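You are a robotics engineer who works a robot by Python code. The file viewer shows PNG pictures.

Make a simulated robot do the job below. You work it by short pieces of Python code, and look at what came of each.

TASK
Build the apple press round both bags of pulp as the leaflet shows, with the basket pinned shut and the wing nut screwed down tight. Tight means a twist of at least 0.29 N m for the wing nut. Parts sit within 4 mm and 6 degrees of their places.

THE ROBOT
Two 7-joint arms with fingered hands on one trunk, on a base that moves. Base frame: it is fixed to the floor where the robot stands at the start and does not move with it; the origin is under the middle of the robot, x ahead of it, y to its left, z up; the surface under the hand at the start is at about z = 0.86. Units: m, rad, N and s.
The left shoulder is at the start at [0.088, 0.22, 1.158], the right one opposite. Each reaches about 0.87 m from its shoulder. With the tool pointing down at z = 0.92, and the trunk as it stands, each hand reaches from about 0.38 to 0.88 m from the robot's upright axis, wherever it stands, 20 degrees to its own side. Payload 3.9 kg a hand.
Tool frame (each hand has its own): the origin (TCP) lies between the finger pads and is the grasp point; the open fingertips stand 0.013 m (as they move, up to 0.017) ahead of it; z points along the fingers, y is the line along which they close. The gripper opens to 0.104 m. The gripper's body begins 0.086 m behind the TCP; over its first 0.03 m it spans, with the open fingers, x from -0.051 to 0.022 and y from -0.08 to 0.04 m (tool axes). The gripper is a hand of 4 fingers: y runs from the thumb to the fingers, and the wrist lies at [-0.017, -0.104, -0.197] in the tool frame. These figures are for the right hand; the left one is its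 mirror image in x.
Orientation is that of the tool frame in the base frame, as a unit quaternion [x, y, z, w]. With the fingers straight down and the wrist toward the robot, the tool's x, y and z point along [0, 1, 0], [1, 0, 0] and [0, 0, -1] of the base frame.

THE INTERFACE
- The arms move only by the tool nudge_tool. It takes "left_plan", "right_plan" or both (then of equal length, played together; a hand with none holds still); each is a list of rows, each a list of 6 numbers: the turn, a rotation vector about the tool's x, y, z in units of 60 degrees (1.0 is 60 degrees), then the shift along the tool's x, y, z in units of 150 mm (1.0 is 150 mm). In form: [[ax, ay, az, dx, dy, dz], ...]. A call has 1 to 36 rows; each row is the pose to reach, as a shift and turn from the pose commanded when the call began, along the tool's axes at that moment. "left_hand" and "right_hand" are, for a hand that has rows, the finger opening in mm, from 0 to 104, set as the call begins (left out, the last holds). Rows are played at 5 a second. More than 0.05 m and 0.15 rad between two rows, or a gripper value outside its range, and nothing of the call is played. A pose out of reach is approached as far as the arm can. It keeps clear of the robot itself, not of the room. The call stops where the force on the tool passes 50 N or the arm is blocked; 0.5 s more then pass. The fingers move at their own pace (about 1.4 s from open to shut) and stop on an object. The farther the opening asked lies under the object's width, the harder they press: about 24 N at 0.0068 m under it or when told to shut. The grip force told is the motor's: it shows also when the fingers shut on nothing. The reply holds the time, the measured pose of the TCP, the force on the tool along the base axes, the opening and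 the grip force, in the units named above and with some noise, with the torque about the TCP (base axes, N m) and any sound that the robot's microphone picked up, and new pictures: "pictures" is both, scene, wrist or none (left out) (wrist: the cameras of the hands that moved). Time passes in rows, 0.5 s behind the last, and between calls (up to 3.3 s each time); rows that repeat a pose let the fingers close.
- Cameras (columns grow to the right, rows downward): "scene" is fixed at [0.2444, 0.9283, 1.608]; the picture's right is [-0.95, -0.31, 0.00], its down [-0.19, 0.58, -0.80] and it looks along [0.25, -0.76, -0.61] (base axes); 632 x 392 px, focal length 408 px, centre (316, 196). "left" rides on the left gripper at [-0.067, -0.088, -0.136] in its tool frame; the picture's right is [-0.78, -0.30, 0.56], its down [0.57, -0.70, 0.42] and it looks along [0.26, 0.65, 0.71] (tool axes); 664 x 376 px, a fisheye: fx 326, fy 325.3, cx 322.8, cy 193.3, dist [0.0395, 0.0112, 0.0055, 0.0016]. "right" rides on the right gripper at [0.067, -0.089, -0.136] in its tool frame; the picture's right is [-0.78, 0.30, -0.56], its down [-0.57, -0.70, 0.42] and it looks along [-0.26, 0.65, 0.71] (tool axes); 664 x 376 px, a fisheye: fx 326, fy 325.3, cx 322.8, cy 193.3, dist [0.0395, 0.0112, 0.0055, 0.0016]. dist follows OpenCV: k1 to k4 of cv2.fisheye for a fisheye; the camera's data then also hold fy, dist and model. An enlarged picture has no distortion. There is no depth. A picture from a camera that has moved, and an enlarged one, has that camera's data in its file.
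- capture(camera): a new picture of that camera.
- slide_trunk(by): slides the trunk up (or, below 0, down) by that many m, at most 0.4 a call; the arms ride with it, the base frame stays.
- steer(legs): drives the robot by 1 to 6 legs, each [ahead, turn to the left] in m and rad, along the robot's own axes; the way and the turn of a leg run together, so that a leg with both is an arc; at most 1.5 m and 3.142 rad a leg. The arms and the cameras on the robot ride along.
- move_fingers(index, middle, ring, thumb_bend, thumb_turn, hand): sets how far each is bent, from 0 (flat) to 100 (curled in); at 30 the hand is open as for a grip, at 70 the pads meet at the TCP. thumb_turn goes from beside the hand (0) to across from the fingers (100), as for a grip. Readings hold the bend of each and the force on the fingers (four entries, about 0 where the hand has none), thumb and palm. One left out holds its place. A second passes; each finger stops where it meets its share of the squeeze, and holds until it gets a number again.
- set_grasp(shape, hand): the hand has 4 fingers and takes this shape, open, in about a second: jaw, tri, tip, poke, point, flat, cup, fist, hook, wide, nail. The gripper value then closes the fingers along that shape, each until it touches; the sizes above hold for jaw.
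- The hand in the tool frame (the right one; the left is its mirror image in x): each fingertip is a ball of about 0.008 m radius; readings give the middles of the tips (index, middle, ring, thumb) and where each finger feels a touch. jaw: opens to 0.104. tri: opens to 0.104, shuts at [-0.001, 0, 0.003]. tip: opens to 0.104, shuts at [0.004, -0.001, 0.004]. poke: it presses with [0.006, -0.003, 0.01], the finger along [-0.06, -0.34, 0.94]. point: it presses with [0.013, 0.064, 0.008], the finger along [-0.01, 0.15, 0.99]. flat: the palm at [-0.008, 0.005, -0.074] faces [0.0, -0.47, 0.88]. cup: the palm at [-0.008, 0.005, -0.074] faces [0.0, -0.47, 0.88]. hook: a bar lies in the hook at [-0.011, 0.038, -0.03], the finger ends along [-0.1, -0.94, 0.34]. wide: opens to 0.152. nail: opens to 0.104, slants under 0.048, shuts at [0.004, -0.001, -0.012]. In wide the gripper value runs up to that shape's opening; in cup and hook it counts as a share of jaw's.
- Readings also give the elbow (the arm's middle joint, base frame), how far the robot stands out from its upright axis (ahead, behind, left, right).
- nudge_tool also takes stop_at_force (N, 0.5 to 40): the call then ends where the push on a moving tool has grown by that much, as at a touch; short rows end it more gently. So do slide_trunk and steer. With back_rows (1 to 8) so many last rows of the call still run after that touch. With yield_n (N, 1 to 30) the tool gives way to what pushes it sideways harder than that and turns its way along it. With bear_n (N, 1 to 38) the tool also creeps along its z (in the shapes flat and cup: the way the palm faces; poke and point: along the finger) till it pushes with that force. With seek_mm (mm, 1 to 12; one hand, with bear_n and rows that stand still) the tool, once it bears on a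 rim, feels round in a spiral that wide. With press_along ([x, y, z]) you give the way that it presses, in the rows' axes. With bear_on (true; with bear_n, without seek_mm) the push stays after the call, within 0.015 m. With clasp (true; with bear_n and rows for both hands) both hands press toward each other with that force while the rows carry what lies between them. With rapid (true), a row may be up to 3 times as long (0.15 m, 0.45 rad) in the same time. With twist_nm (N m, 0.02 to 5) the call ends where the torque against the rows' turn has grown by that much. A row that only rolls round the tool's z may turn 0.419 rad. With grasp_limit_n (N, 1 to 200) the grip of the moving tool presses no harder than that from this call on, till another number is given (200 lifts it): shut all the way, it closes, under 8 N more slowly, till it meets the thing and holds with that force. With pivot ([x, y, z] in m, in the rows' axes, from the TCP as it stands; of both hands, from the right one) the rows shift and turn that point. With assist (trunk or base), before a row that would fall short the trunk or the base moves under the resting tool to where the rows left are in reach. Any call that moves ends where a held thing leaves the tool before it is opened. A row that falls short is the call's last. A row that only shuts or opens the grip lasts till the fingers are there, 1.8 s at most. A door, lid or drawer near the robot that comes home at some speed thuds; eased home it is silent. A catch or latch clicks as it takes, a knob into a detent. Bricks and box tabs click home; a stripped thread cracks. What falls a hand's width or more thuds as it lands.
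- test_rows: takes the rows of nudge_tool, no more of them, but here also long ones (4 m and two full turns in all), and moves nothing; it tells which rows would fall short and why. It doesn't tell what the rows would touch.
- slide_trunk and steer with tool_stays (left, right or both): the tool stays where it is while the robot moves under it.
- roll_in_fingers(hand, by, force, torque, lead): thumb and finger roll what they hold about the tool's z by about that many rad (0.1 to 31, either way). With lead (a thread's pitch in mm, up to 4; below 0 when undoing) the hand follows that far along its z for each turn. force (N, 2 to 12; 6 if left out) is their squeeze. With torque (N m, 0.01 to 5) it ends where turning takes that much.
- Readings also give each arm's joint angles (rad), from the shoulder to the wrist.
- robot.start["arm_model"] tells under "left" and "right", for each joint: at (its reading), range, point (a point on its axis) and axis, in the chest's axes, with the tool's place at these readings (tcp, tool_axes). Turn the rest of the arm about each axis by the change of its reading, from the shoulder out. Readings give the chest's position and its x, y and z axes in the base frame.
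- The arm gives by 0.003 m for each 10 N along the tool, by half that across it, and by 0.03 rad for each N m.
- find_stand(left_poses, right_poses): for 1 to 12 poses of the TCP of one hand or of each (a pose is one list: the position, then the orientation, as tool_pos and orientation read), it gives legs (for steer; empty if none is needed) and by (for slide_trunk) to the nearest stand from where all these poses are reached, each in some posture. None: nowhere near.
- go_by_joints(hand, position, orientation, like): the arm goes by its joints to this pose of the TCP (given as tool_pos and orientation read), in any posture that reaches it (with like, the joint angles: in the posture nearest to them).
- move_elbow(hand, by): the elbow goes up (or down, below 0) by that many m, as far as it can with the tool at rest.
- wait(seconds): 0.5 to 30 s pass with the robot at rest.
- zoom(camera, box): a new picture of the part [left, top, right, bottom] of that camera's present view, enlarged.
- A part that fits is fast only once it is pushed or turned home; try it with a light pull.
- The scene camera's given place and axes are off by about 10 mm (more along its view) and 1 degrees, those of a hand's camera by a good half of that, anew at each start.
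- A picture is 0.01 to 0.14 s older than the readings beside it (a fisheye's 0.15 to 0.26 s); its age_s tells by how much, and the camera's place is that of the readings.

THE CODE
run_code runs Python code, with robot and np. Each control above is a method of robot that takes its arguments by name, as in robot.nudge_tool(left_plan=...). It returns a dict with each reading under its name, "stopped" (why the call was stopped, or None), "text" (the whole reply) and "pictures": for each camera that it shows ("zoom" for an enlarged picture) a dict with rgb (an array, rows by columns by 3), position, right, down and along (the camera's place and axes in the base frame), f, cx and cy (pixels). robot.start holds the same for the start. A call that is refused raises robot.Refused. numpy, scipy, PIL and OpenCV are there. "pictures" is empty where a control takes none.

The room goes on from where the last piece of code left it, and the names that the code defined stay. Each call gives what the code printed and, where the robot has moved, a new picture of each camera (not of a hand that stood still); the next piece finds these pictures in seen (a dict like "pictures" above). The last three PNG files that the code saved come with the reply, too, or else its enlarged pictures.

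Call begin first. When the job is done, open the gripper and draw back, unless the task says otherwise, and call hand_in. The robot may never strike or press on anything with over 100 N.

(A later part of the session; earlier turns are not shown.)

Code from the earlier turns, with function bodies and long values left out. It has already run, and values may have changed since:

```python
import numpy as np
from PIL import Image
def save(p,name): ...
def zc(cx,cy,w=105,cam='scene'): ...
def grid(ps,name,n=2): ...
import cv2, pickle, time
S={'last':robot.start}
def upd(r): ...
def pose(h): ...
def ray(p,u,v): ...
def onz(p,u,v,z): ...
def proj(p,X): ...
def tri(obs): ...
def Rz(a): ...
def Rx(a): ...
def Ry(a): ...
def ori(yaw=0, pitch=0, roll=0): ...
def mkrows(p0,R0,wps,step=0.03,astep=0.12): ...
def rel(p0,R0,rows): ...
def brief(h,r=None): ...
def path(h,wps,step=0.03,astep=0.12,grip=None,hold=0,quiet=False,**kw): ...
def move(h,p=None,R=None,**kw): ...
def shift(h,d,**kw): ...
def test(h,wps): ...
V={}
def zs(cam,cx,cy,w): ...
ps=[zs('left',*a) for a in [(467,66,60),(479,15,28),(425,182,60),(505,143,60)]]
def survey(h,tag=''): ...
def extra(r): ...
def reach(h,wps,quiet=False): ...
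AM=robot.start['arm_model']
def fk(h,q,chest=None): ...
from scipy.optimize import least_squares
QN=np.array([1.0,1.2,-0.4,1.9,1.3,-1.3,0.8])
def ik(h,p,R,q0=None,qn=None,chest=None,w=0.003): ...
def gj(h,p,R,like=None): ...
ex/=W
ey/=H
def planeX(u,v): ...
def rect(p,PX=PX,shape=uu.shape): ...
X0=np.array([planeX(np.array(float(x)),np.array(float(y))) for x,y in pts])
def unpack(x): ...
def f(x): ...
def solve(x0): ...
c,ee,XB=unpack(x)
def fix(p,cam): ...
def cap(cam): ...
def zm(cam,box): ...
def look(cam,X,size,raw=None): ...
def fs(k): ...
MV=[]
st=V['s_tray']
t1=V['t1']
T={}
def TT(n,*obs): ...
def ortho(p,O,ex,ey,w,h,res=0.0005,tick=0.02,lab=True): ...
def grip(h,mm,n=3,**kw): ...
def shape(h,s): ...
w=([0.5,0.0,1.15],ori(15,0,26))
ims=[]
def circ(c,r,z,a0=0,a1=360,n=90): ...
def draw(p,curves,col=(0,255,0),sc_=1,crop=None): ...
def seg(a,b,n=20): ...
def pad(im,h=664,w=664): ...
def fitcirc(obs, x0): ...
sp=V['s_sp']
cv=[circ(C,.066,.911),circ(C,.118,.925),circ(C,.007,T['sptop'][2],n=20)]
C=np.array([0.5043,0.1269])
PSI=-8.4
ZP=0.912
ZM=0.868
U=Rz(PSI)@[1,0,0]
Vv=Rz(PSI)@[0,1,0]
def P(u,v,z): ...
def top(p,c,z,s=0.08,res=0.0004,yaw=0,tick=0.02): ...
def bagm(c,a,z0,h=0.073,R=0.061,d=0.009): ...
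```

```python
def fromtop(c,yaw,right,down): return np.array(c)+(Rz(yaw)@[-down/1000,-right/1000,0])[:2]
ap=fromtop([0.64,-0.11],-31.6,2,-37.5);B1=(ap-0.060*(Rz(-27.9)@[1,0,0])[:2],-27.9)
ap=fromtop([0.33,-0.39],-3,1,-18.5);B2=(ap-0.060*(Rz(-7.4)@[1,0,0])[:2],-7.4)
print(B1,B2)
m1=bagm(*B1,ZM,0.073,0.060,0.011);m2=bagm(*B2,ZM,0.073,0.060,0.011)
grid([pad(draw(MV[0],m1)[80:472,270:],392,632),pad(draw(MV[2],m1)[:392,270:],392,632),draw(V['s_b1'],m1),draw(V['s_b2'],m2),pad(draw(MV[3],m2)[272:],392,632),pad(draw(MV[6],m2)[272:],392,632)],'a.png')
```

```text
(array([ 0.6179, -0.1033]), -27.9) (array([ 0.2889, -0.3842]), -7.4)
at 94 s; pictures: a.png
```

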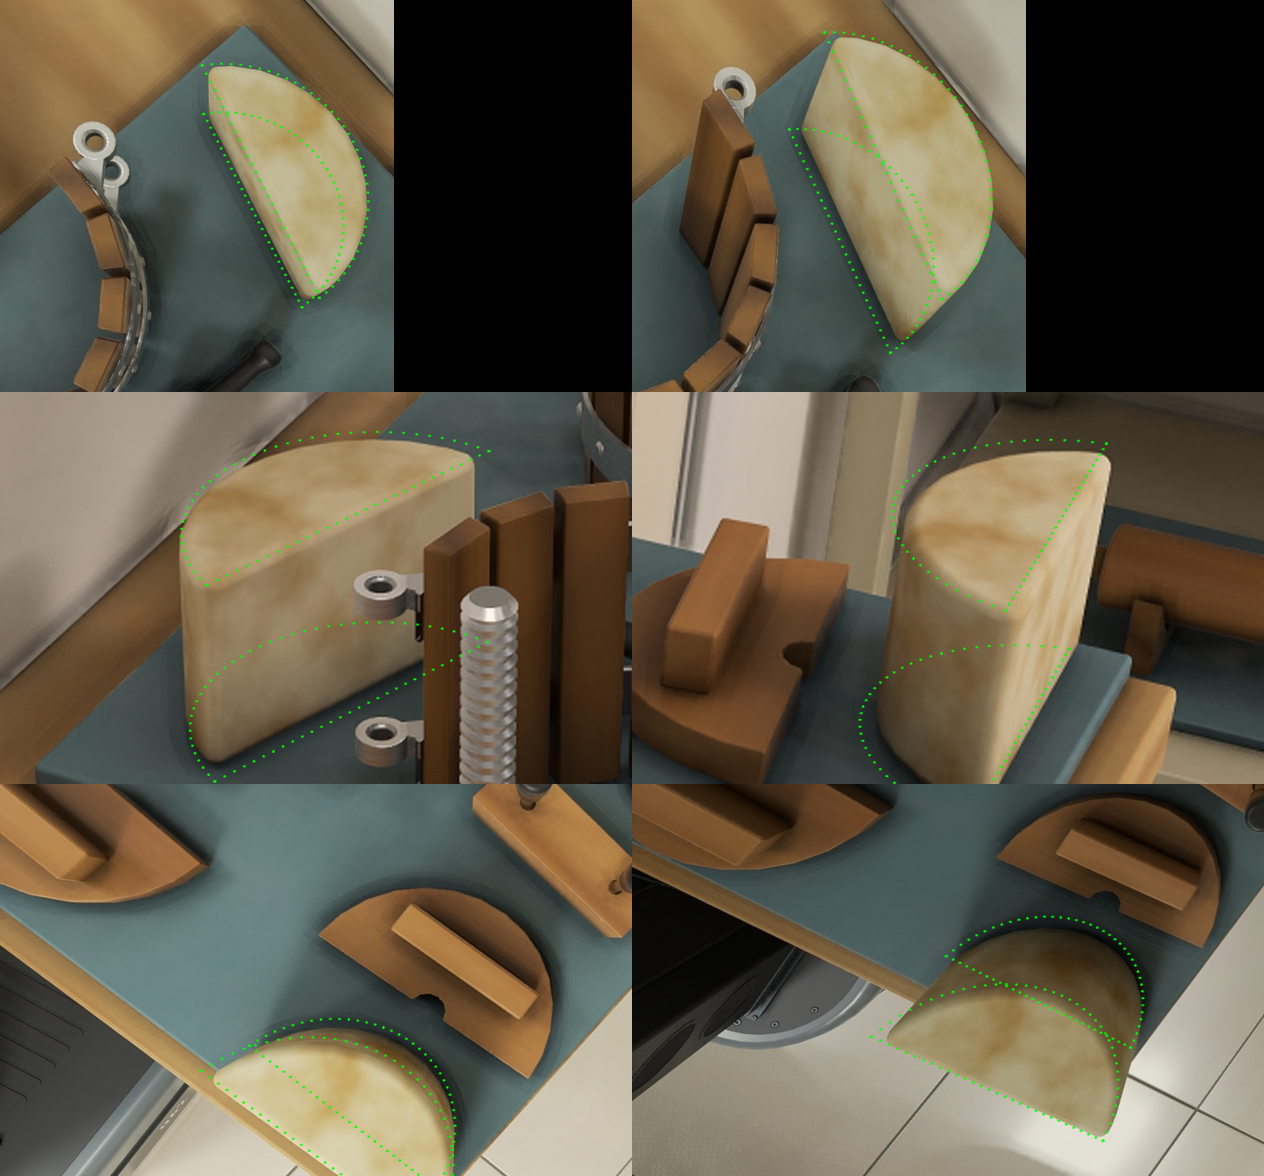

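```python
def fr(c,a,u,v,z): return np.array([c[0],c[1],z])+Rz(a)@[u,v,0]
B1=(np.array([0.6179,-0.1033]),-27.9)
G1=(fr(*B1,0.035,-0.021,0.925),ori(B1[1],0,20))
PL1=(P(0.035,-0.021,0.925+ZP-ZM),ori(PSI,0,20))
up=lambda w,dz:(w[0]+[0,0,dz],w[1])
reach('right',[([0.55,-0.08,1.16],ori(0,0,20)),up(G1,0.15),G1,up(G1,0.13),(PL1[0]+[0.02,-0.09,0.09],PL1[1]),up(PL1,0.02),PL1])
shape('right','tri')
path('right',[([0.55,-0.08,1.16],ori(0,0,20)),up(G1,0.15),up(G1,0.045)],grip=75,hold=2)
print(S['last']['right_joint angles'],S['last']['right_elbow'])
raw=cap('right');a=look('right',fr(*B1,0.03,0,0.93),0.2,raw);b=look('scene',fr(*B1,0.03,0,0.96),0.3)
m1=bagm(*B1,ZM,0.071,0.060,0.013)
grid([draw(a,m1),pad(b['rgb'])],'a.png')
```

```text
every row is in reach
right p [ 0.64   -0.1366  0.9689] yaw -28.1 z [ 0.158  0.304 -0.94 ] F [-0.1, 0.0, 0.0] T [0.04, 0.0, -0.02] w 0.0741 g 0.0 stop: None
[0.744, 0.908, -1.08, 1.824, 0.391, -1.127, 1.829] [0.2644, -0.4123, 1.1767]
at 98 s; pictures: scene, right, a.png
```

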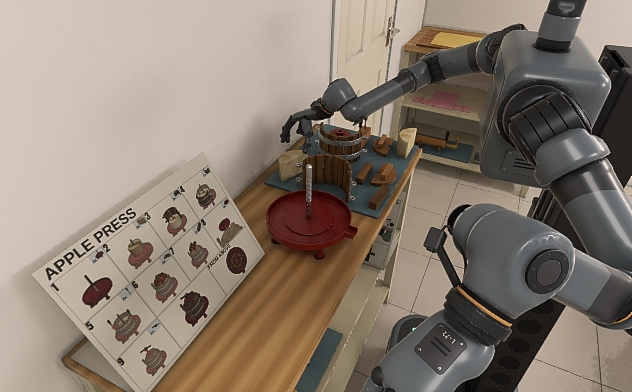

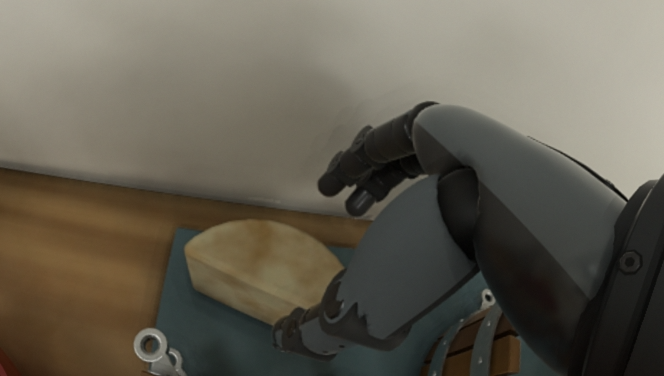

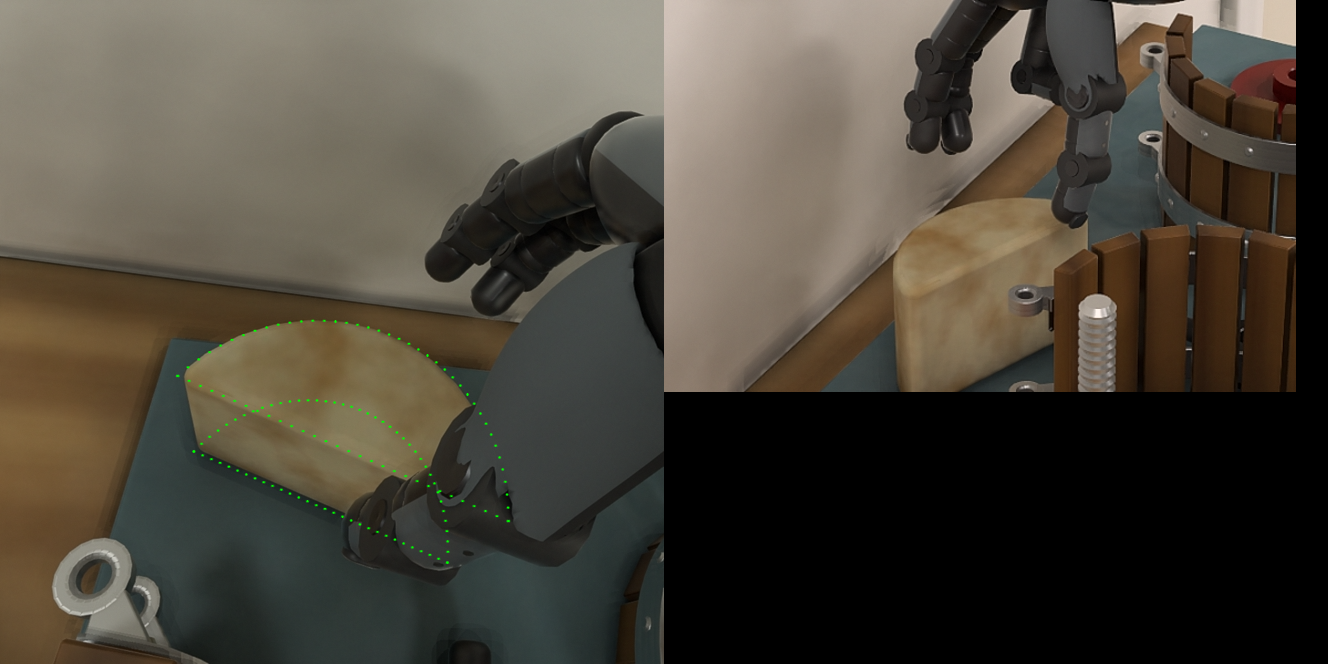

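```python
move('right',*G1,step=0.01,stop_at_force=5,hold=1)
grip('right',0,4,grasp_limit_n=16)
brief('right')
raw=cap('right');a=look('right',fr(*B1,0.03,0,0.93),0.16,raw)
HG=pose('right')
shift('right',[0,0,0.025],step=0.006,hold=4);print(S['last']['right_mean force'],S['last']['right_finger forces'])
def carry(curves,H0,H1): return [ (np.array(c_)-H0[0])@H0[1]@H1[1].T+H1[0] for c_ in curves]
m=carry(m1,HG,pose('right'))
b=look('right',fr(*B1,0.03,0,0.955),0.16);c_=look('scene',fr(*B1,0.03,0,0.94),0.24)
grid([draw(a,m1),draw(b,m),pad(draw(c_,m))],'a.png',3)
```

```text
right p [ 0.6387 -0.139   0.9248] yaw -27.8 z [ 0.165  0.306 -0.938] F [0.6, 0.1, 0.0] T [0.01, 0.0, -0.02] w 0.0741 g 0.1 stop: None
   >> right_touch: [[0.0098, 0.0252, 0.0041], [-0.0089, 0.0189, 0.0045], -, [0.0002, -0.0209, 0.0027]]
  w 0.0374 g 11.3 ff [5.3, 6.3, 0.0, 0.0, 10.7, 0.0] tips [[0.011, 0.031, 0.004], [-0.011, 0.025, 0.003], [-0.031, -0.007, -0.062], [0.001, -0.027, 0.003]] F [0.42, -0.23, -0.05] None
right p [ 0.6391 -0.1391  0.9249] yaw -27.9 z [ 0.167  0.307 -0.937] F [0.1, -1.2, -0.1] T [0.0, -0.01, -0.04] w 0.0374 g 11.3 stop: None
right p [ 0.6383 -0.1389  0.95  ] yaw -27.9 z [ 0.163  0.305 -0.938] F [0.5, -0.2, -2.6] T [-0.07, 0.04, 0.01] w 0.0368 g 16.2 stop: None
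   >> right_touch: [[0.0103, 0.025, 0.0043], [-0.0091, 0.0187, 0.005], -, [-0.0002, -0.0206, 0.0025]]
[-0.18, 0.19, -2.97] [6.4, 8.5, 0.0, 0.0, 15.3, 0.0]
at 105 s; pictures: scene, right, a.png
```

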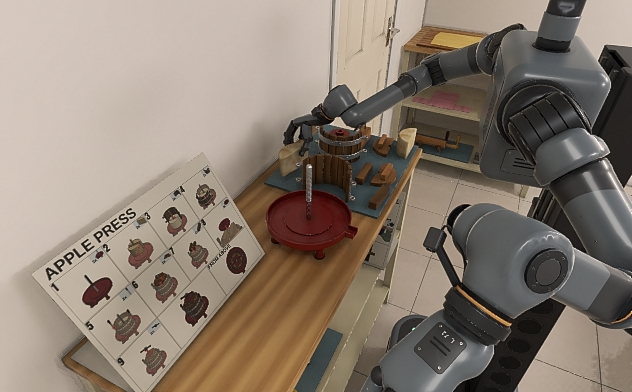

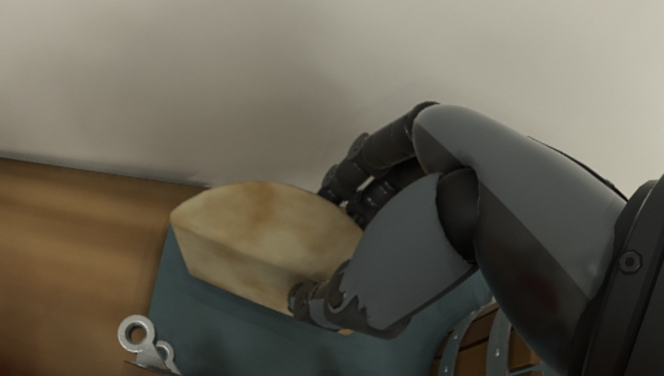

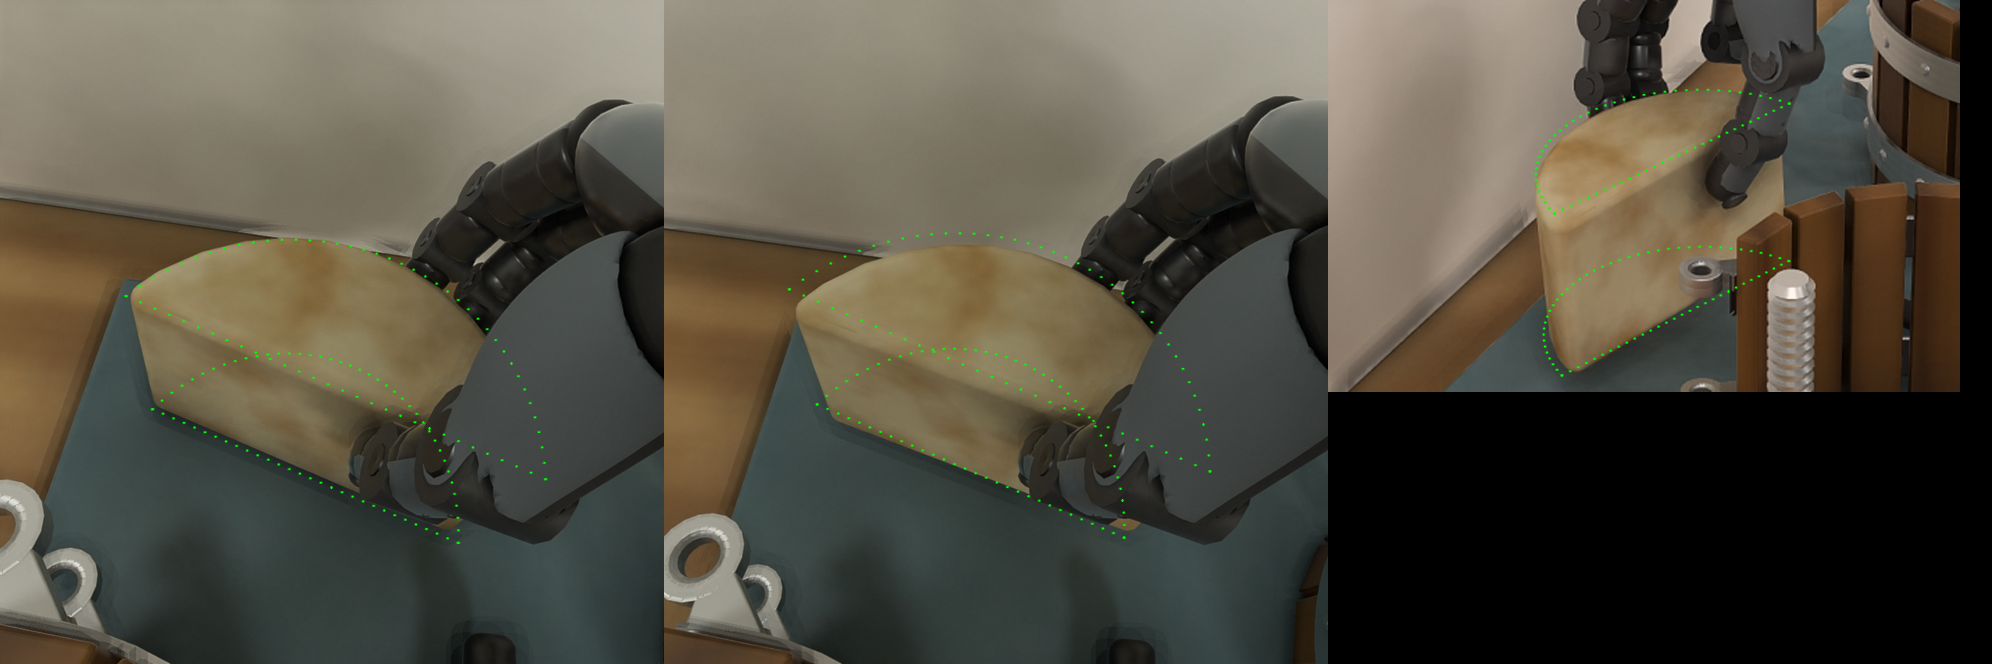

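```python
def extra(r):
    for l in r['text'].split('\n'):
        k=l.split(':')[0]
        if k in robot.start or k=='time' or 'mean force' in k or 'joints allow' in k or k.endswith('_touch'): continue
        if l.strip(): print('   >>',l[:400])
grip('right',0,2,grasp_limit_n=22)
H1=PL1[0]+0.018*U
path('right',[up(G1,0.128),([H1[0]+0.03,H1[1]-0.08,1.053],PL1[1]),([H1[0],H1[1],1.053],PL1[1])],step=0.015,astep=0.06)
move('right',H1+[0,0,0.02],PL1[1],step=0.01,stop_at_force=4,hold=2)
m=carry(m1,HG,pose('right'));mt=bagm(C,PSI,ZP,0.071,0.060,0.013)
b=look('right',P(0.04,0,0.97),0.17);c_=look('scene',P(0.04,0,0.97),0.24)
grid([draw(b,m),pad(draw(c_,m))],'a.png',2)
```

```text
w 0.0357 g 21.8 ff [8.7, 10.4, 0.0, 0.0, 19.7, 0.0] tips [[0.01, 0.03, 0.004], [-0.011, 0.025, 0.003], [-0.029, -0.004, -0.064], [0.001, -0.027, 0.003]] F [-0.36, 0.22, -2.84] None
right p [0.5545 0.0984 1.0525] yaw -8.5 z [ 0.053  0.334 -0.941] F [1.2, -0.2, -2.6] T [-0.03, 0.03, 0.02] w 0.0351 g 21.9 stop: None
right p [0.5526 0.0986 0.9882] yaw -8.5 z [ 0.05   0.34  -0.939] F [0.3, 0.8, -2.6] T [-0.06, 0.01, -0.01] w 0.0343 g 21.9 stop: None
at 114 s; pictures: scene, right, a.png
```

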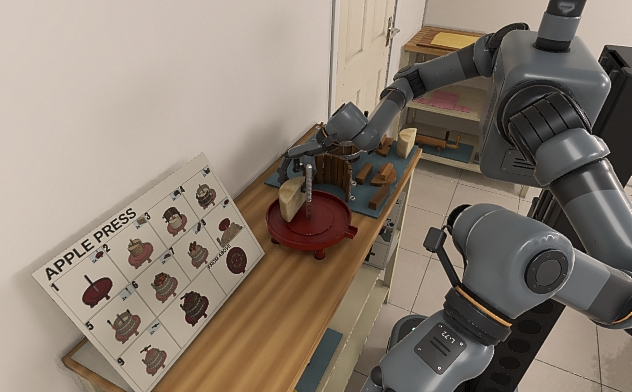

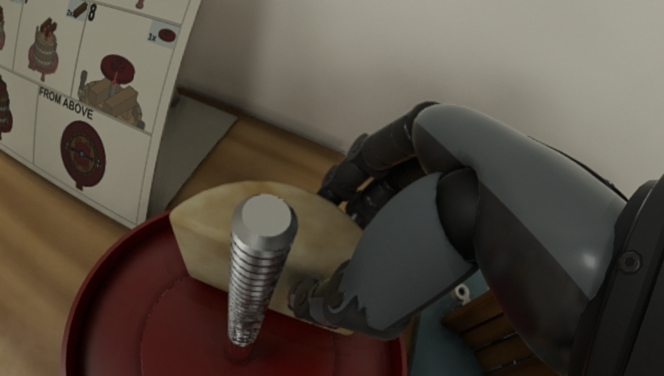

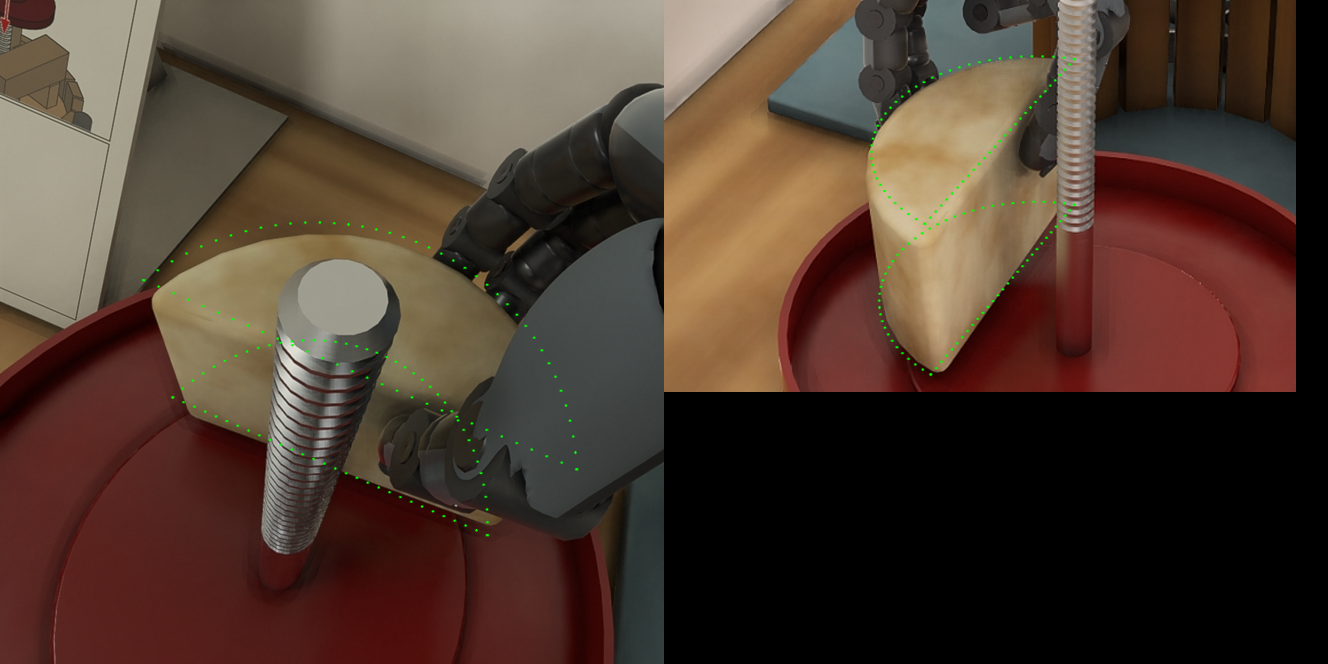

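```python
def wait(t=0.5,h='right'):
    r=upd(robot.wait(seconds=t));extra(r);return np.array(r[h+'_mean force'])
def uvz(p): d=np.array(p)-[C[0],C[1],0];return np.array([d@U,d@Vv,d[2]])
R1=ori(PSI,0,23)
move('right',PL1[0]+[0,0,0.007],R1,step=0.006,stop_at_force=4,hold=2)
print(uvz(pose('right')[0]))
move('right',PL1[0]+[0,0,-0.006],R1,step=0.001,stop_at_force=3.0)
print(wait(),uvz(pose('right')[0]))
mt=bagm(C,PSI,ZP,0.071,0.060,0.013)
b=look('right',P(0.04,0,0.96),0.17);c_=look('scene',P(0.03,0,0.95),0.24)
grid([draw(b,mt),pad(draw(c_,mt))],'a.png',2)
```

```text
right p [0.5376 0.1005 0.9771] yaw -7.9 z [ 0.055  0.391 -0.919] F [0.2, -0.2, -2.6] T [-0.01, -0.02, 0.02] w 0.0343 g 21.8 stop: None
[ 0.0368 -0.0213  0.9771]
right p [0.5364 0.1001 0.9709] yaw -8.4 z [ 0.058  0.389 -0.919] F [0.1, 0.3, -1.2] T [-0.08, 0.0, -0.02] w 0.0343 g 22.1 stop: stopped in row 10 (right hand): the force on the tool changed by as much as was asked; the commanded pose now lies on the row's line, as far along as the tool got
   >> stopped in row 10 (right hand): the force on the tool changed by as much as was asked; the commanded pose now lies on the row's line, as far along as the tool got
[-0.12 -0.29 -0.6 ] [ 0.0358 -0.0217  0.971 ]
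at 118 s; pictures: scene, right, a.png
```

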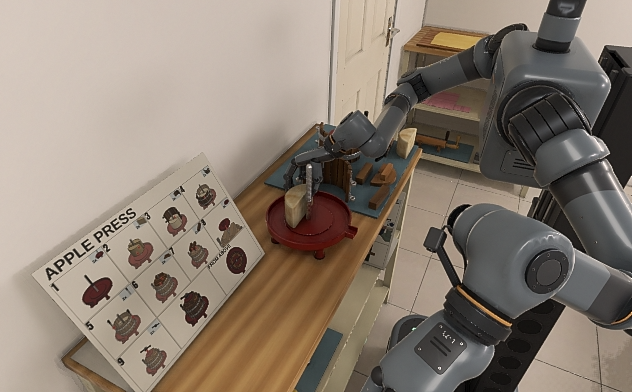

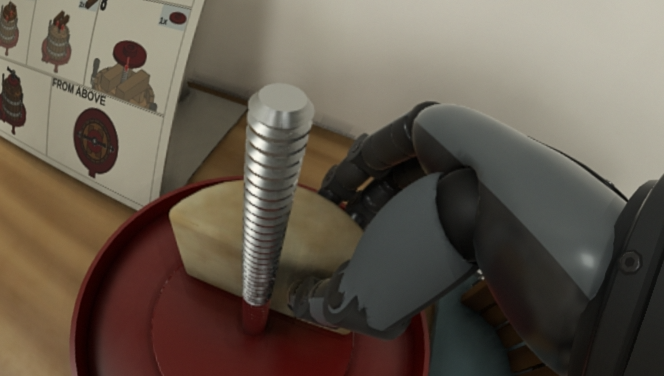

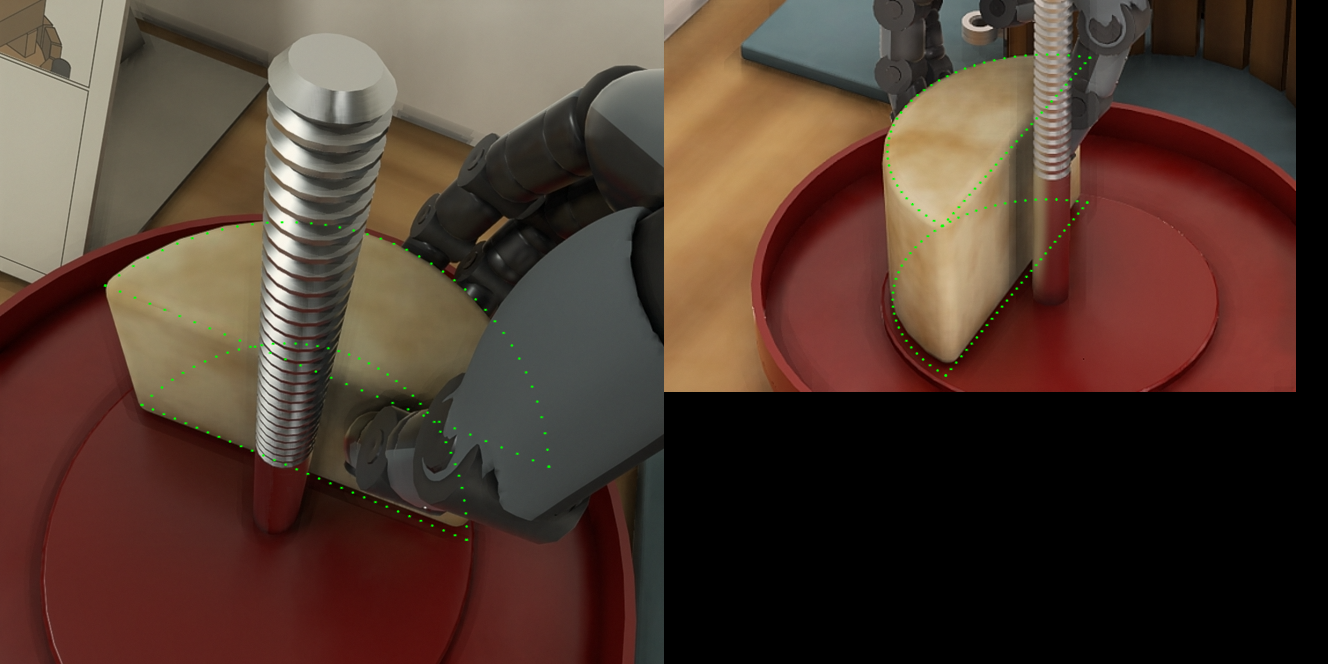

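```python
def brief(h,r=None):
    r=r or S['last']
    p,R=pose(h)
    yaw=np.degrees(np.arctan2(-R[0,0],R[1,0]))
    print(h,'p',p,'uvz',(uvz(p)*1000).round(1),'yaw %.1f'%yaw,'z',R[:,2].round(3),'F',r[h+'_ft_force'],'w',r[h+'_width'],'g',r[h+'_grasp_force'])
def rotabout(w,c,deg):
    c=np.array([c[0],c[1],0]);return (c+Rz(deg)@(w[0]-c),Rz(deg)@w[1])
w=rotabout(pose('right'),P(0.035,0,0),-2.5)
move('right',w[0]+[0,0,0.002],w[1],step=0.002,hold=1)
shift('right',[0,0,-0.005],step=0.001,stop_at_force=3.5)
print(wait())
grip('right',56,4)
p,R=pose('right')
path('right',[(p+[0,-0.012,0.04],R),(p+[0.005,-0.06,0.14],R)],step=0.012)
move('right',P(0.0,-0.07,1.16),ori(PSI,-25,0),hold=2)
b=look('right',P(0.0,0,0.96),0.2);c_=look('scene',P(0.03,0,0.95),0.24)
grid([draw(b,mt),pad(draw(c_,mt))],'a.png',2)
```

```text
right p [0.5352 0.102  0.9727] uvz [ 34.2 -20.1 972.7] yaw -10.8 z [ 0.075  0.383 -0.921] F [0.0, 0.2, -1.7] w 0.0345 g 21.8
right p [0.5348 0.0999 0.9708] uvz [ 34.1 -22.3 970.8] yaw -10.7 z [ 0.077  0.384 -0.92 ] F [-0.9, -0.8, 0.3] w 0.0347 g 21.6
   >> stopped in row 6 (right hand): the force on the tool changed by as much as was asked; the commanded pose now lies on the row's line, as far along as the tool got
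[ 0.21 -0.19 -1.64]
  w 0.0564 g 0.0 ff [0.0, 0.1, 0.0, 0.0, 0.1, 0.0] tips [[0.01, 0.036, 0.004], [-0.011, 0.036, 0.004], [-0.03, -0.006, -0.054], [0.0, -0.037, 0.003]] F [0.01, -0.01, -0.14] None
right p [0.5399 0.042  1.1108] uvz [  47.6  -78.8 1110.8] yaw -10.7 z [ 0.077  0.384 -0.92 ] F [-0.6, 0.6, 0.8] w 0.0564 g 0.0
right p [0.496  0.056  1.1592] uvz [   2.1  -71.4 1159.2] yaw -8.2 z [-0.421  0.059 -0.905] F [0.1, -0.9, 0.2] w 0.0564 g 0.0
at 129 s; pictures: scene, right, a.png
```

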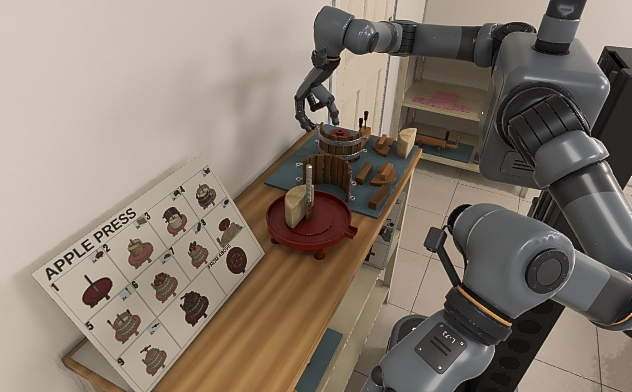

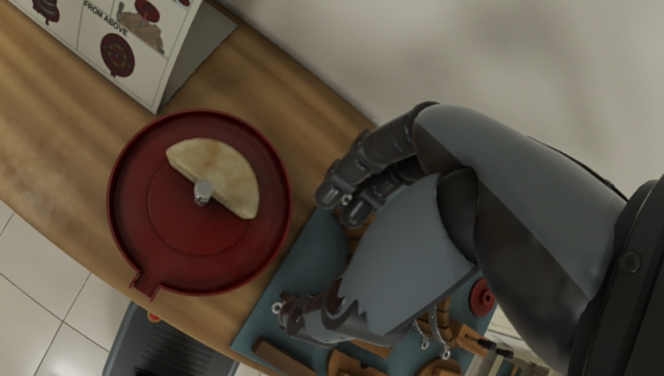

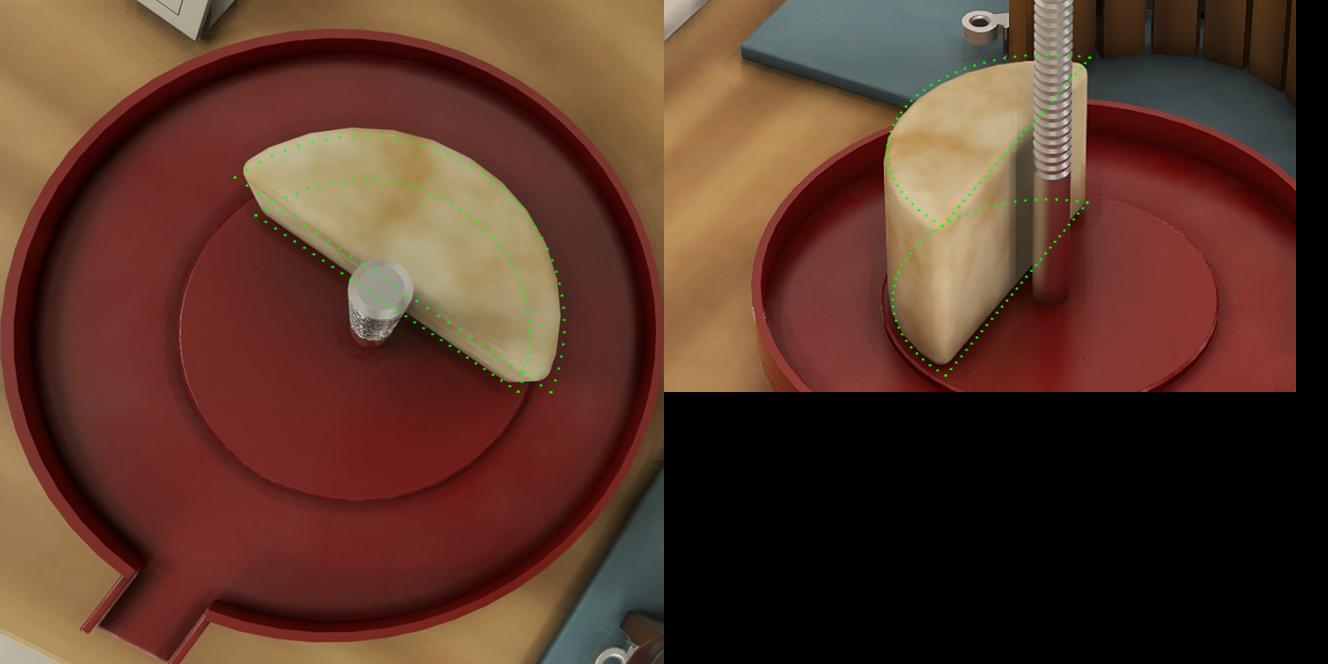

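```python
Xm=XB[np.linalg.norm(XB-X0,axis=1)<0.02];cen=Xm.mean(0);nn=np.linalg.svd(Xm-cen)[2][2]
lex=ex-nn*(nn@ex);lex/=np.linalg.norm(lex);ley=np.cross(nn,lex);ley*=np.sign(ley@ey)
def lpt(x,y):
    X=planeX(np.array(float(x)),np.array(float(y)));return X-nn*(nn@(X-cen))
p3=fix(ps[0],'left');p7=fix(ps[3],'left')
L3=ortho(p3,lpt(544,205),lex,-ley,(-0.04,0.04),(-0.04,0.04),0.0001,0)
L7=ortho(p7,lpt(545,378),lex,-ley,(-0.04,0.04),(-0.04,0.04),0.0001,0)
grid([L3,L7],'a.png')
Image.fromarray(top(b,C,0.981,s=0.08,res=0.00025,yaw=PSI)).save('b.png')
```

```text
at 129 s; pictures: a.png, b.png
```

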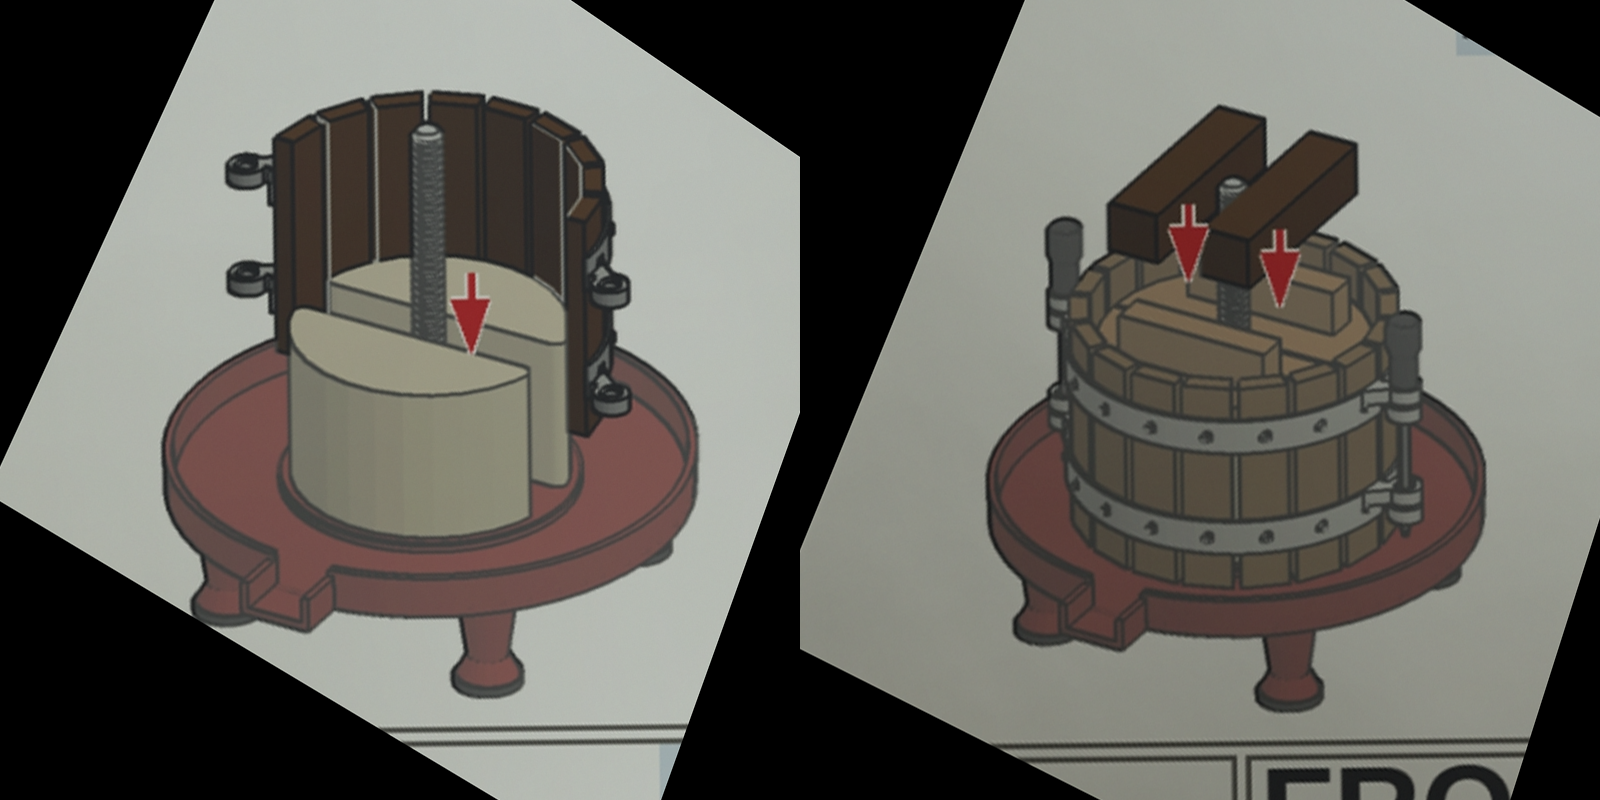

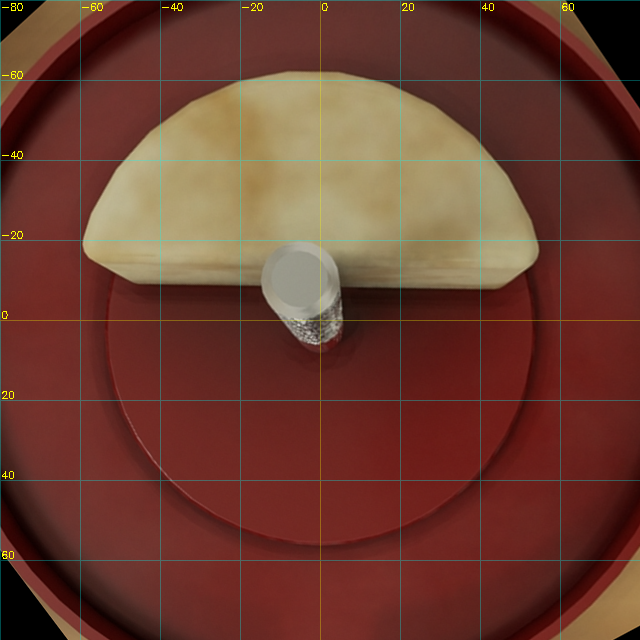

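```python
def margin(h,q):
    lim=np.array(AM[h]['range']);return np.minimum(q-lim[:,0],lim[:,1]-q).min()
def scan(h,p,yaws,pitch=0,roll=0,q0=None):
    q=np.array(S['last'][h+'_joint angles']) if q0 is None else q0
    for y in yaws:
        q,e=ik(h,np.array(p),ori(y,pitch,roll),q0=q,qn=0.7*q+0.3*QN)
        print(y,q.round(2),'e %.4f m %.2f'%(e,margin(h,q)),fk(h,q)[2][3].round(2))
for pit in (0,15):
    print(pit);scan('right',[0.325,-0.389,0.93],range(-7,-200,-30),pit)
scan('right',[0.325,-0.389,0.93],range(-7,200,30),0)
```

```text
0
-7 [ 0.72  2.13 -1.9   2.35 -0.61 -0.41  2.29] e 0.0005 m 0.16 [ 0.05 -0.49  1.41]
-37 [ 1.32  2.03 -2.52  2.46 -0.18 -0.9   2.27] e 0.0085 m 0.05 [ 0.06 -0.5   1.38]
-67 [ 1.45  1.75 -2.52  2.46  0.3  -1.26  2.66] e 0.0235 m 0.05 [ 0.14 -0.5   1.36]
-97 [ 1.2   1.67 -2.02  2.46  0.83 -1.51  2.95] e 0.0123 m 0.05 [ 0.16 -0.5   1.35]
-127 [-0.13  1.31 -0.41  2.31  0.93 -1.96  2.95] e 0.0290 m 0.05 [ 0.07 -0.5   1.2 ]
-157 [-0.32  1.07 -0.08  2.13  0.98 -1.96  2.95] e 0.1082 m 0.05 [ 0.03 -0.47  1.15]
-187 [ 1.52 -0.35  2.23  1.71 -1.83 -1.53  2.2 ] e 0.0005 m 0.05 [ 0.33 -0.08  1.24]
15
-7 [ 0.31  2.06 -1.61  2.29 -1.07 -0.73  2.74] e 0.0003 m 0.23 [ 0.07 -0.49  1.4 ]
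-37 [-0.31  1.86 -0.95  2.46 -0.41 -1.22  2.49] e 0.0008 m 0.05 [ 0.07 -0.51  1.35]
-67 [-0.23  1.44 -0.82  2.46 -0.06 -1.76  2.38] e 0.0001 m 0.05 [ 0.05 -0.51  1.23]
-97 [ 0.56  1.49 -1.39  2.43  0.68 -1.96  2.95] e 0.0075 m 0.05 [ 0.16 -0.5   1.26]
-127 [ 0.32  1.45 -0.9   2.2   1.08 -1.96  2.95] e 0.0711 m 0.05 [ 0.14 -0.5   1.25]
-157 [ 1.69  0.99 -2.52  1.61  2.29 -1.47  2.95] e 0.0917 m 0.05 [ 0.33 -0.38  1.37]
-187 [ 1.53  1.   -2.52  1.28  2.65 -1.58  2.95] e 0.1070 m 0.05 [ 0.32 -0.39  1.33]
-7 [ 0.72  2.13 -1.9   2.35 -0.61 -0.41  2.29] e 0.0005 m 0.16 [ 0.05 -0.49  1.41]
23 [ 1.42  2.25 -2.52  2.31  0.16 -0.01  0.93] e 0.0031 m 0.05 [-0.   -0.48  1.38]
53 [ 0.9   2.07 -1.96  2.11 -0.1   0.42  0.95] e 0.0001 m 0.41 [ 0.06 -0.49  1.39]
83 [ 0.71  1.94 -1.65  1.89 -0.42  0.79  0.92] e 0.0001 m 0.62 [ 0.09 -0.5   1.37]
113 [ 0.7   1.8  -1.5   1.74 -0.72  1.12  0.78] e 0.0001 m 0.77 [ 0.12 -0.51  1.35]
143 [ 0.79  1.68 -1.46  1.68 -1.    1.37  0.58] e 0.0000 m 0.64 [ 0.15 -0.5   1.33]
173 [ 0.89  1.6  -1.48  1.72 -1.27  1.53  0.34] e 0.0000 m 0.48 [ 0.17 -0.5   1.32]
at 129 s; pictures: none, as the robot has not moved
```

```python
B2=(np.array([0.2869,-0.3839]),-7.4)
G2=(fr(*B2,0.0365,0,0.921),ori(B2[1]+180,15,0))
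PL2=(P(-0.0365-0.023,0,0.921+ZP-ZM+0.001),ori(PSI,15,0))
w1=[([0.45,-0.15,1.16],ori(20,0)),([0.40,-0.30,1.12],ori(100,0)),up(G2,0.15),up(G2,0.05)]
reach('right',w1+[G2,up(G2,0.15),([0.40,-0.25,1.09],ori(90,15)),([0.42,-0.02,1.07],ori(10,15)),up(PL2,0.08),PL2])
print(scan('right',PL2[0],[PSI],15))
```

```text
Traceback (most recent call last):
  File "code33", line 6, in <module>
    reach('right',w1+[G2,up(G2,0.15),([0.40,-0.25,1.09],ori(90,15)),([0.42,-0.02,1.07],ori(10,15)),up(PL2,0.08),PL2])
    ~~~~~^^^^^^^^^^^^^^^^^^^^^^^^^^^^^^^^^^^^^^^^^^^^^^^^^^^^^^^^^^^^^^^^^^^^^^^^^^^^^^^^^^^^^^^^^^^^^^^^^^^^^^^^^^^^
  File "code12", line 8, in reach
    p0,R0=pose(h); r=robot.test_rows(**{h+'_plan':rel(p0,R0,mkrows(p0,R0,wps,0.07,0.25))})
                     ~~~~~~~~~~~~~~~^^^^^^^^^^^^^^^^^^^^^^^^^^^^^^^^^^^^^^^^^^^^^^^^^^^^^^
Refused: the rows must be a list of 1 to 36 entries
at 129 s; pictures: none, as the robot has not moved
```

```python
def reach(h,wps,quiet=False):
    p0,R0=pose(h); r=robot.test_rows(**{h+'_plan':rel(p0,R0,mkrows(p0,R0,wps,0.3,0.8))})
    t=[l for l in r['text'].split('\n') if 'fingertips' not in l]
    if not quiet: print(' | '.join(t)[:600])
    return t[0].startswith('every row')
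ok=reach('right',w1+[G2,up(G2,0.15),([0.40,-0.25,1.09],ori(90,15)),([0.42,-0.02,1.07],ori(10,15)),up(PL2,0.08),PL2])
scan('right',PL2[0],[PSI],15)
```

```text
right hand would fall short: row 1, 2, 5, 6, 7, 8, 9, 10, 11, 12, 13, 14 (row 1: joint 4, 6 at its end (1 is at the shoulder); short by 0.01 m and 0.035 rad; another posture of the arm reaches the last pose; with assist the robot looks for a place from which the rows are in reach)
-8.4 [ 1.19  0.21 -1.68  1.84  0.3  -1.81  2.1 ] e 0.0001 m 0.20 [ 0.35 -0.2   1.18]
at 129 s; pictures: scene
```

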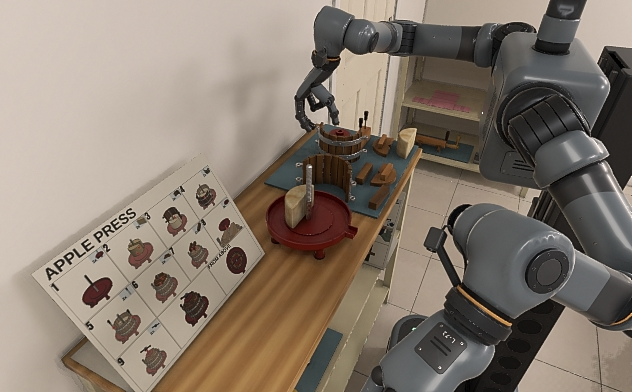

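```python
r=upd(robot.slide_trunk(by=0.13));extra(r);brief('right');print(r['right_joint angles'],r['chest position'])
w1=[([0.52,-0.05,1.2],ori(10,0)),([0.50,-0.25,1.15],ori(60,0)),([0.42,-0.33,1.12],ori(120,0)),up(G2,0.15),up(G2,0.05)]
w2=[up(G2,0.15),([0.42,-0.30,1.09],ori(110,15)),([0.50,-0.15,1.09],ori(50,15)),([0.47,0.0,1.07],ori(10,15)),up(PL2,0.08),PL2]
ok=reach('right',w1+[G2]+w2)
```

```text
right p [0.4966 0.0575 1.2873] uvz [   2.5  -69.8 1287.3] yaw -8.2 z [-0.421  0.059 -0.905] F [0.8, -0.5, -0.6] w 0.0564 g 0.0
[1.368, 0.565, -1.005, 1.843, 1.312, -1.826, 1.6] [-0.0001, 0.0009, 1.4262]
right hand would fall short: row 7, 8, 9, 10, 11, 15, 16, 17 (row 7: joint 3, 7 at its end (1 is at the shoulder); short by 0.011 m and 0.942 rad; another posture of the arm reaches the last pose; with assist the robot looks for a place from which the rows are in reach)
at 131 s; pictures: scene, right, left
```

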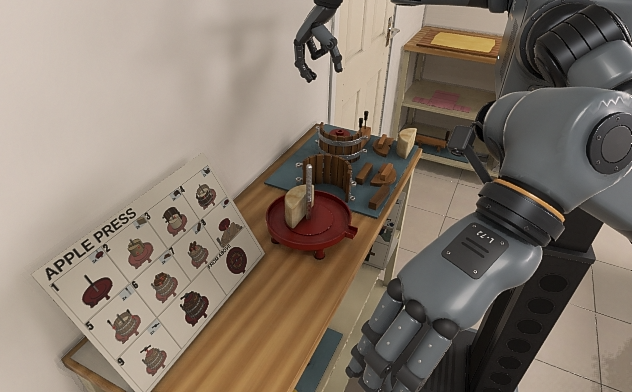

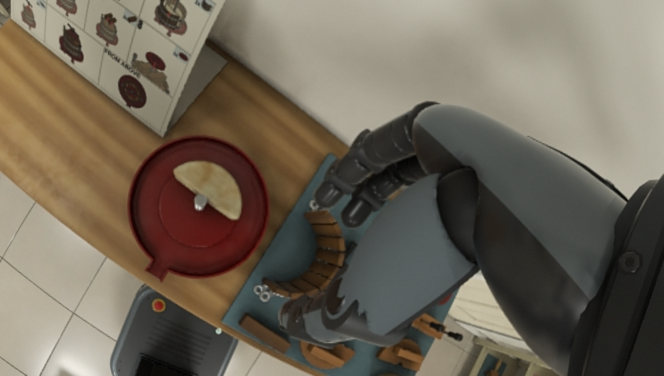

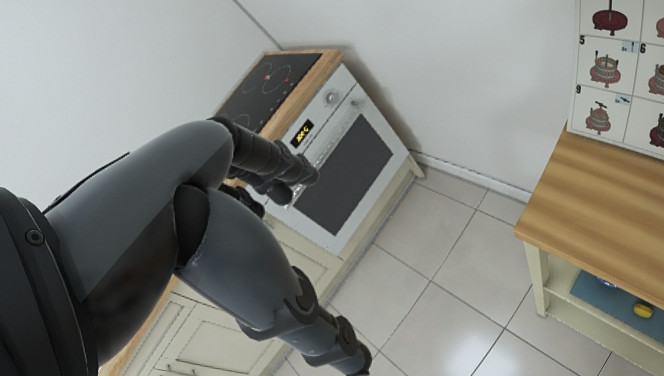

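```python
CH=np.array(S['last']['chest position'])
for dz in (0,-0.07,-0.13,-0.2):
    q,e=ik('right',*PL2,chest=CH+[0,0,dz],w=0.001);print(dz,q.round(2),round(e,4),round(margin('right',q),2))
qf=np.array([0.89,1.6,-1.48,1.72,-1.27,1.53,0.34])
for w in (G2,up(G2,0.15),up(G2,0.22)):
    qa,e=ik('right',*w,qn=qf,w=0.001);print(qa.round(2),round(e,4),round(margin('right',qa),2),fk('right',qa)[2][3])
for w in (([0.50,-0.30,1.12],ori(20,15)),([0.50,-0.2,1.12],ori(30,10)),([0.45,-0.39,1.12],ori(20,0))):
    qb,e=ik('right',np.array(w[0]),w[1],qn=np.array([0.9,1.4,-1.3,2.0,0.2,-0.7,1.3]),w=0.001);print(qb.round(2),round(e,4))
    for t in np.linspace(0,1,7):
        p,R,_=fk('right',qa+(qb-qa)*t);print('   ',p.round(3),'tilt %.0f'%np.degrees(np.arccos((R@Rx(15))[2,2]*-1)))
```

```text
0 [ 0.74  0.09 -1.65  1.42 -0.15 -1.57  1.96] 0.0 0.44
-0.07 [ 0.83  0.14 -1.59  1.63 -0.06 -1.72  1.9 ] 0.0 0.29
-0.13 [ 0.93  0.17 -1.54  1.78  0.03 -1.83  1.87] 0.0 0.17
-0.2 [ 1.07  0.2  -1.46  1.91  0.18 -1.95  1.86] 0.0 0.06
[ 0.77  1.08 -1.58  1.05 -1.25  1.62  0.14] 0.0 0.39 [ 0.2419 -0.4417  1.329 ]
[ 0.92  1.44 -1.52  1.49 -1.2   1.79  0.29] 0.0 0.22 [ 0.2057 -0.4844  1.4231]
[ 0.99  1.56 -1.46  1.62 -1.15  1.9   0.33] 0.0 0.1 [ 0.1856 -0.4919  1.4561]
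[ 0.09  1.73 -0.79  2.12 -0.25 -0.19  1.72] 0.0
code36:11: RuntimeWarning: invalid value encountered in arccos
  p,R,_=fk('right',qa+(qb-qa)*t);print('   ',p.round(3),'tilt %.0f'%np.degrees(np.arccos((R@Rx(15))[2,2]*-1)))
    [ 0.323 -0.389  1.141] tilt nan
    [ 0.347 -0.335  1.108] tilt 11
    [ 0.38  -0.289  1.096] tilt 17
    [ 0.418 -0.26   1.099] tilt 18
    [ 0.455 -0.253  1.108] tilt 14
    [ 0.484 -0.267  1.117] tilt 7
    [ 0.5  -0.3   1.12] tilt nan
[ 0.79  1.61 -1.41  2.27  0.24 -0.39  1.23] 0.0
    [ 0.323 -0.389  1.141] tilt nan
    [ 0.359 -0.3    1.119] tilt 15
    [ 0.402 -0.223  1.125] tilt 24
    [ 0.448 -0.174  1.143] tilt 26
    [ 0.488 -0.159  1.155] tilt 20
    [ 0.51  -0.171  1.147] tilt 10
    [ 0.5  -0.2   1.12] tilt 5
[ 0.73  2.01 -1.4   2.27  1.06 -0.22  0.55] 0.0
    [ 0.323 -0.389  1.141] tilt nan
    [ 0.358 -0.301  1.145] tilt 20
    [ 0.417 -0.247  1.177] tilt 32
    [ 0.481 -0.244  1.206] tilt 34
    [ 0.524 -0.286  1.206] tilt 27
    [ 0.517 -0.346  1.172] tilt 12
    [ 0.45 -0.39  1.12] tilt 15
at 131 s; pictures: none, as the robot has not moved
```

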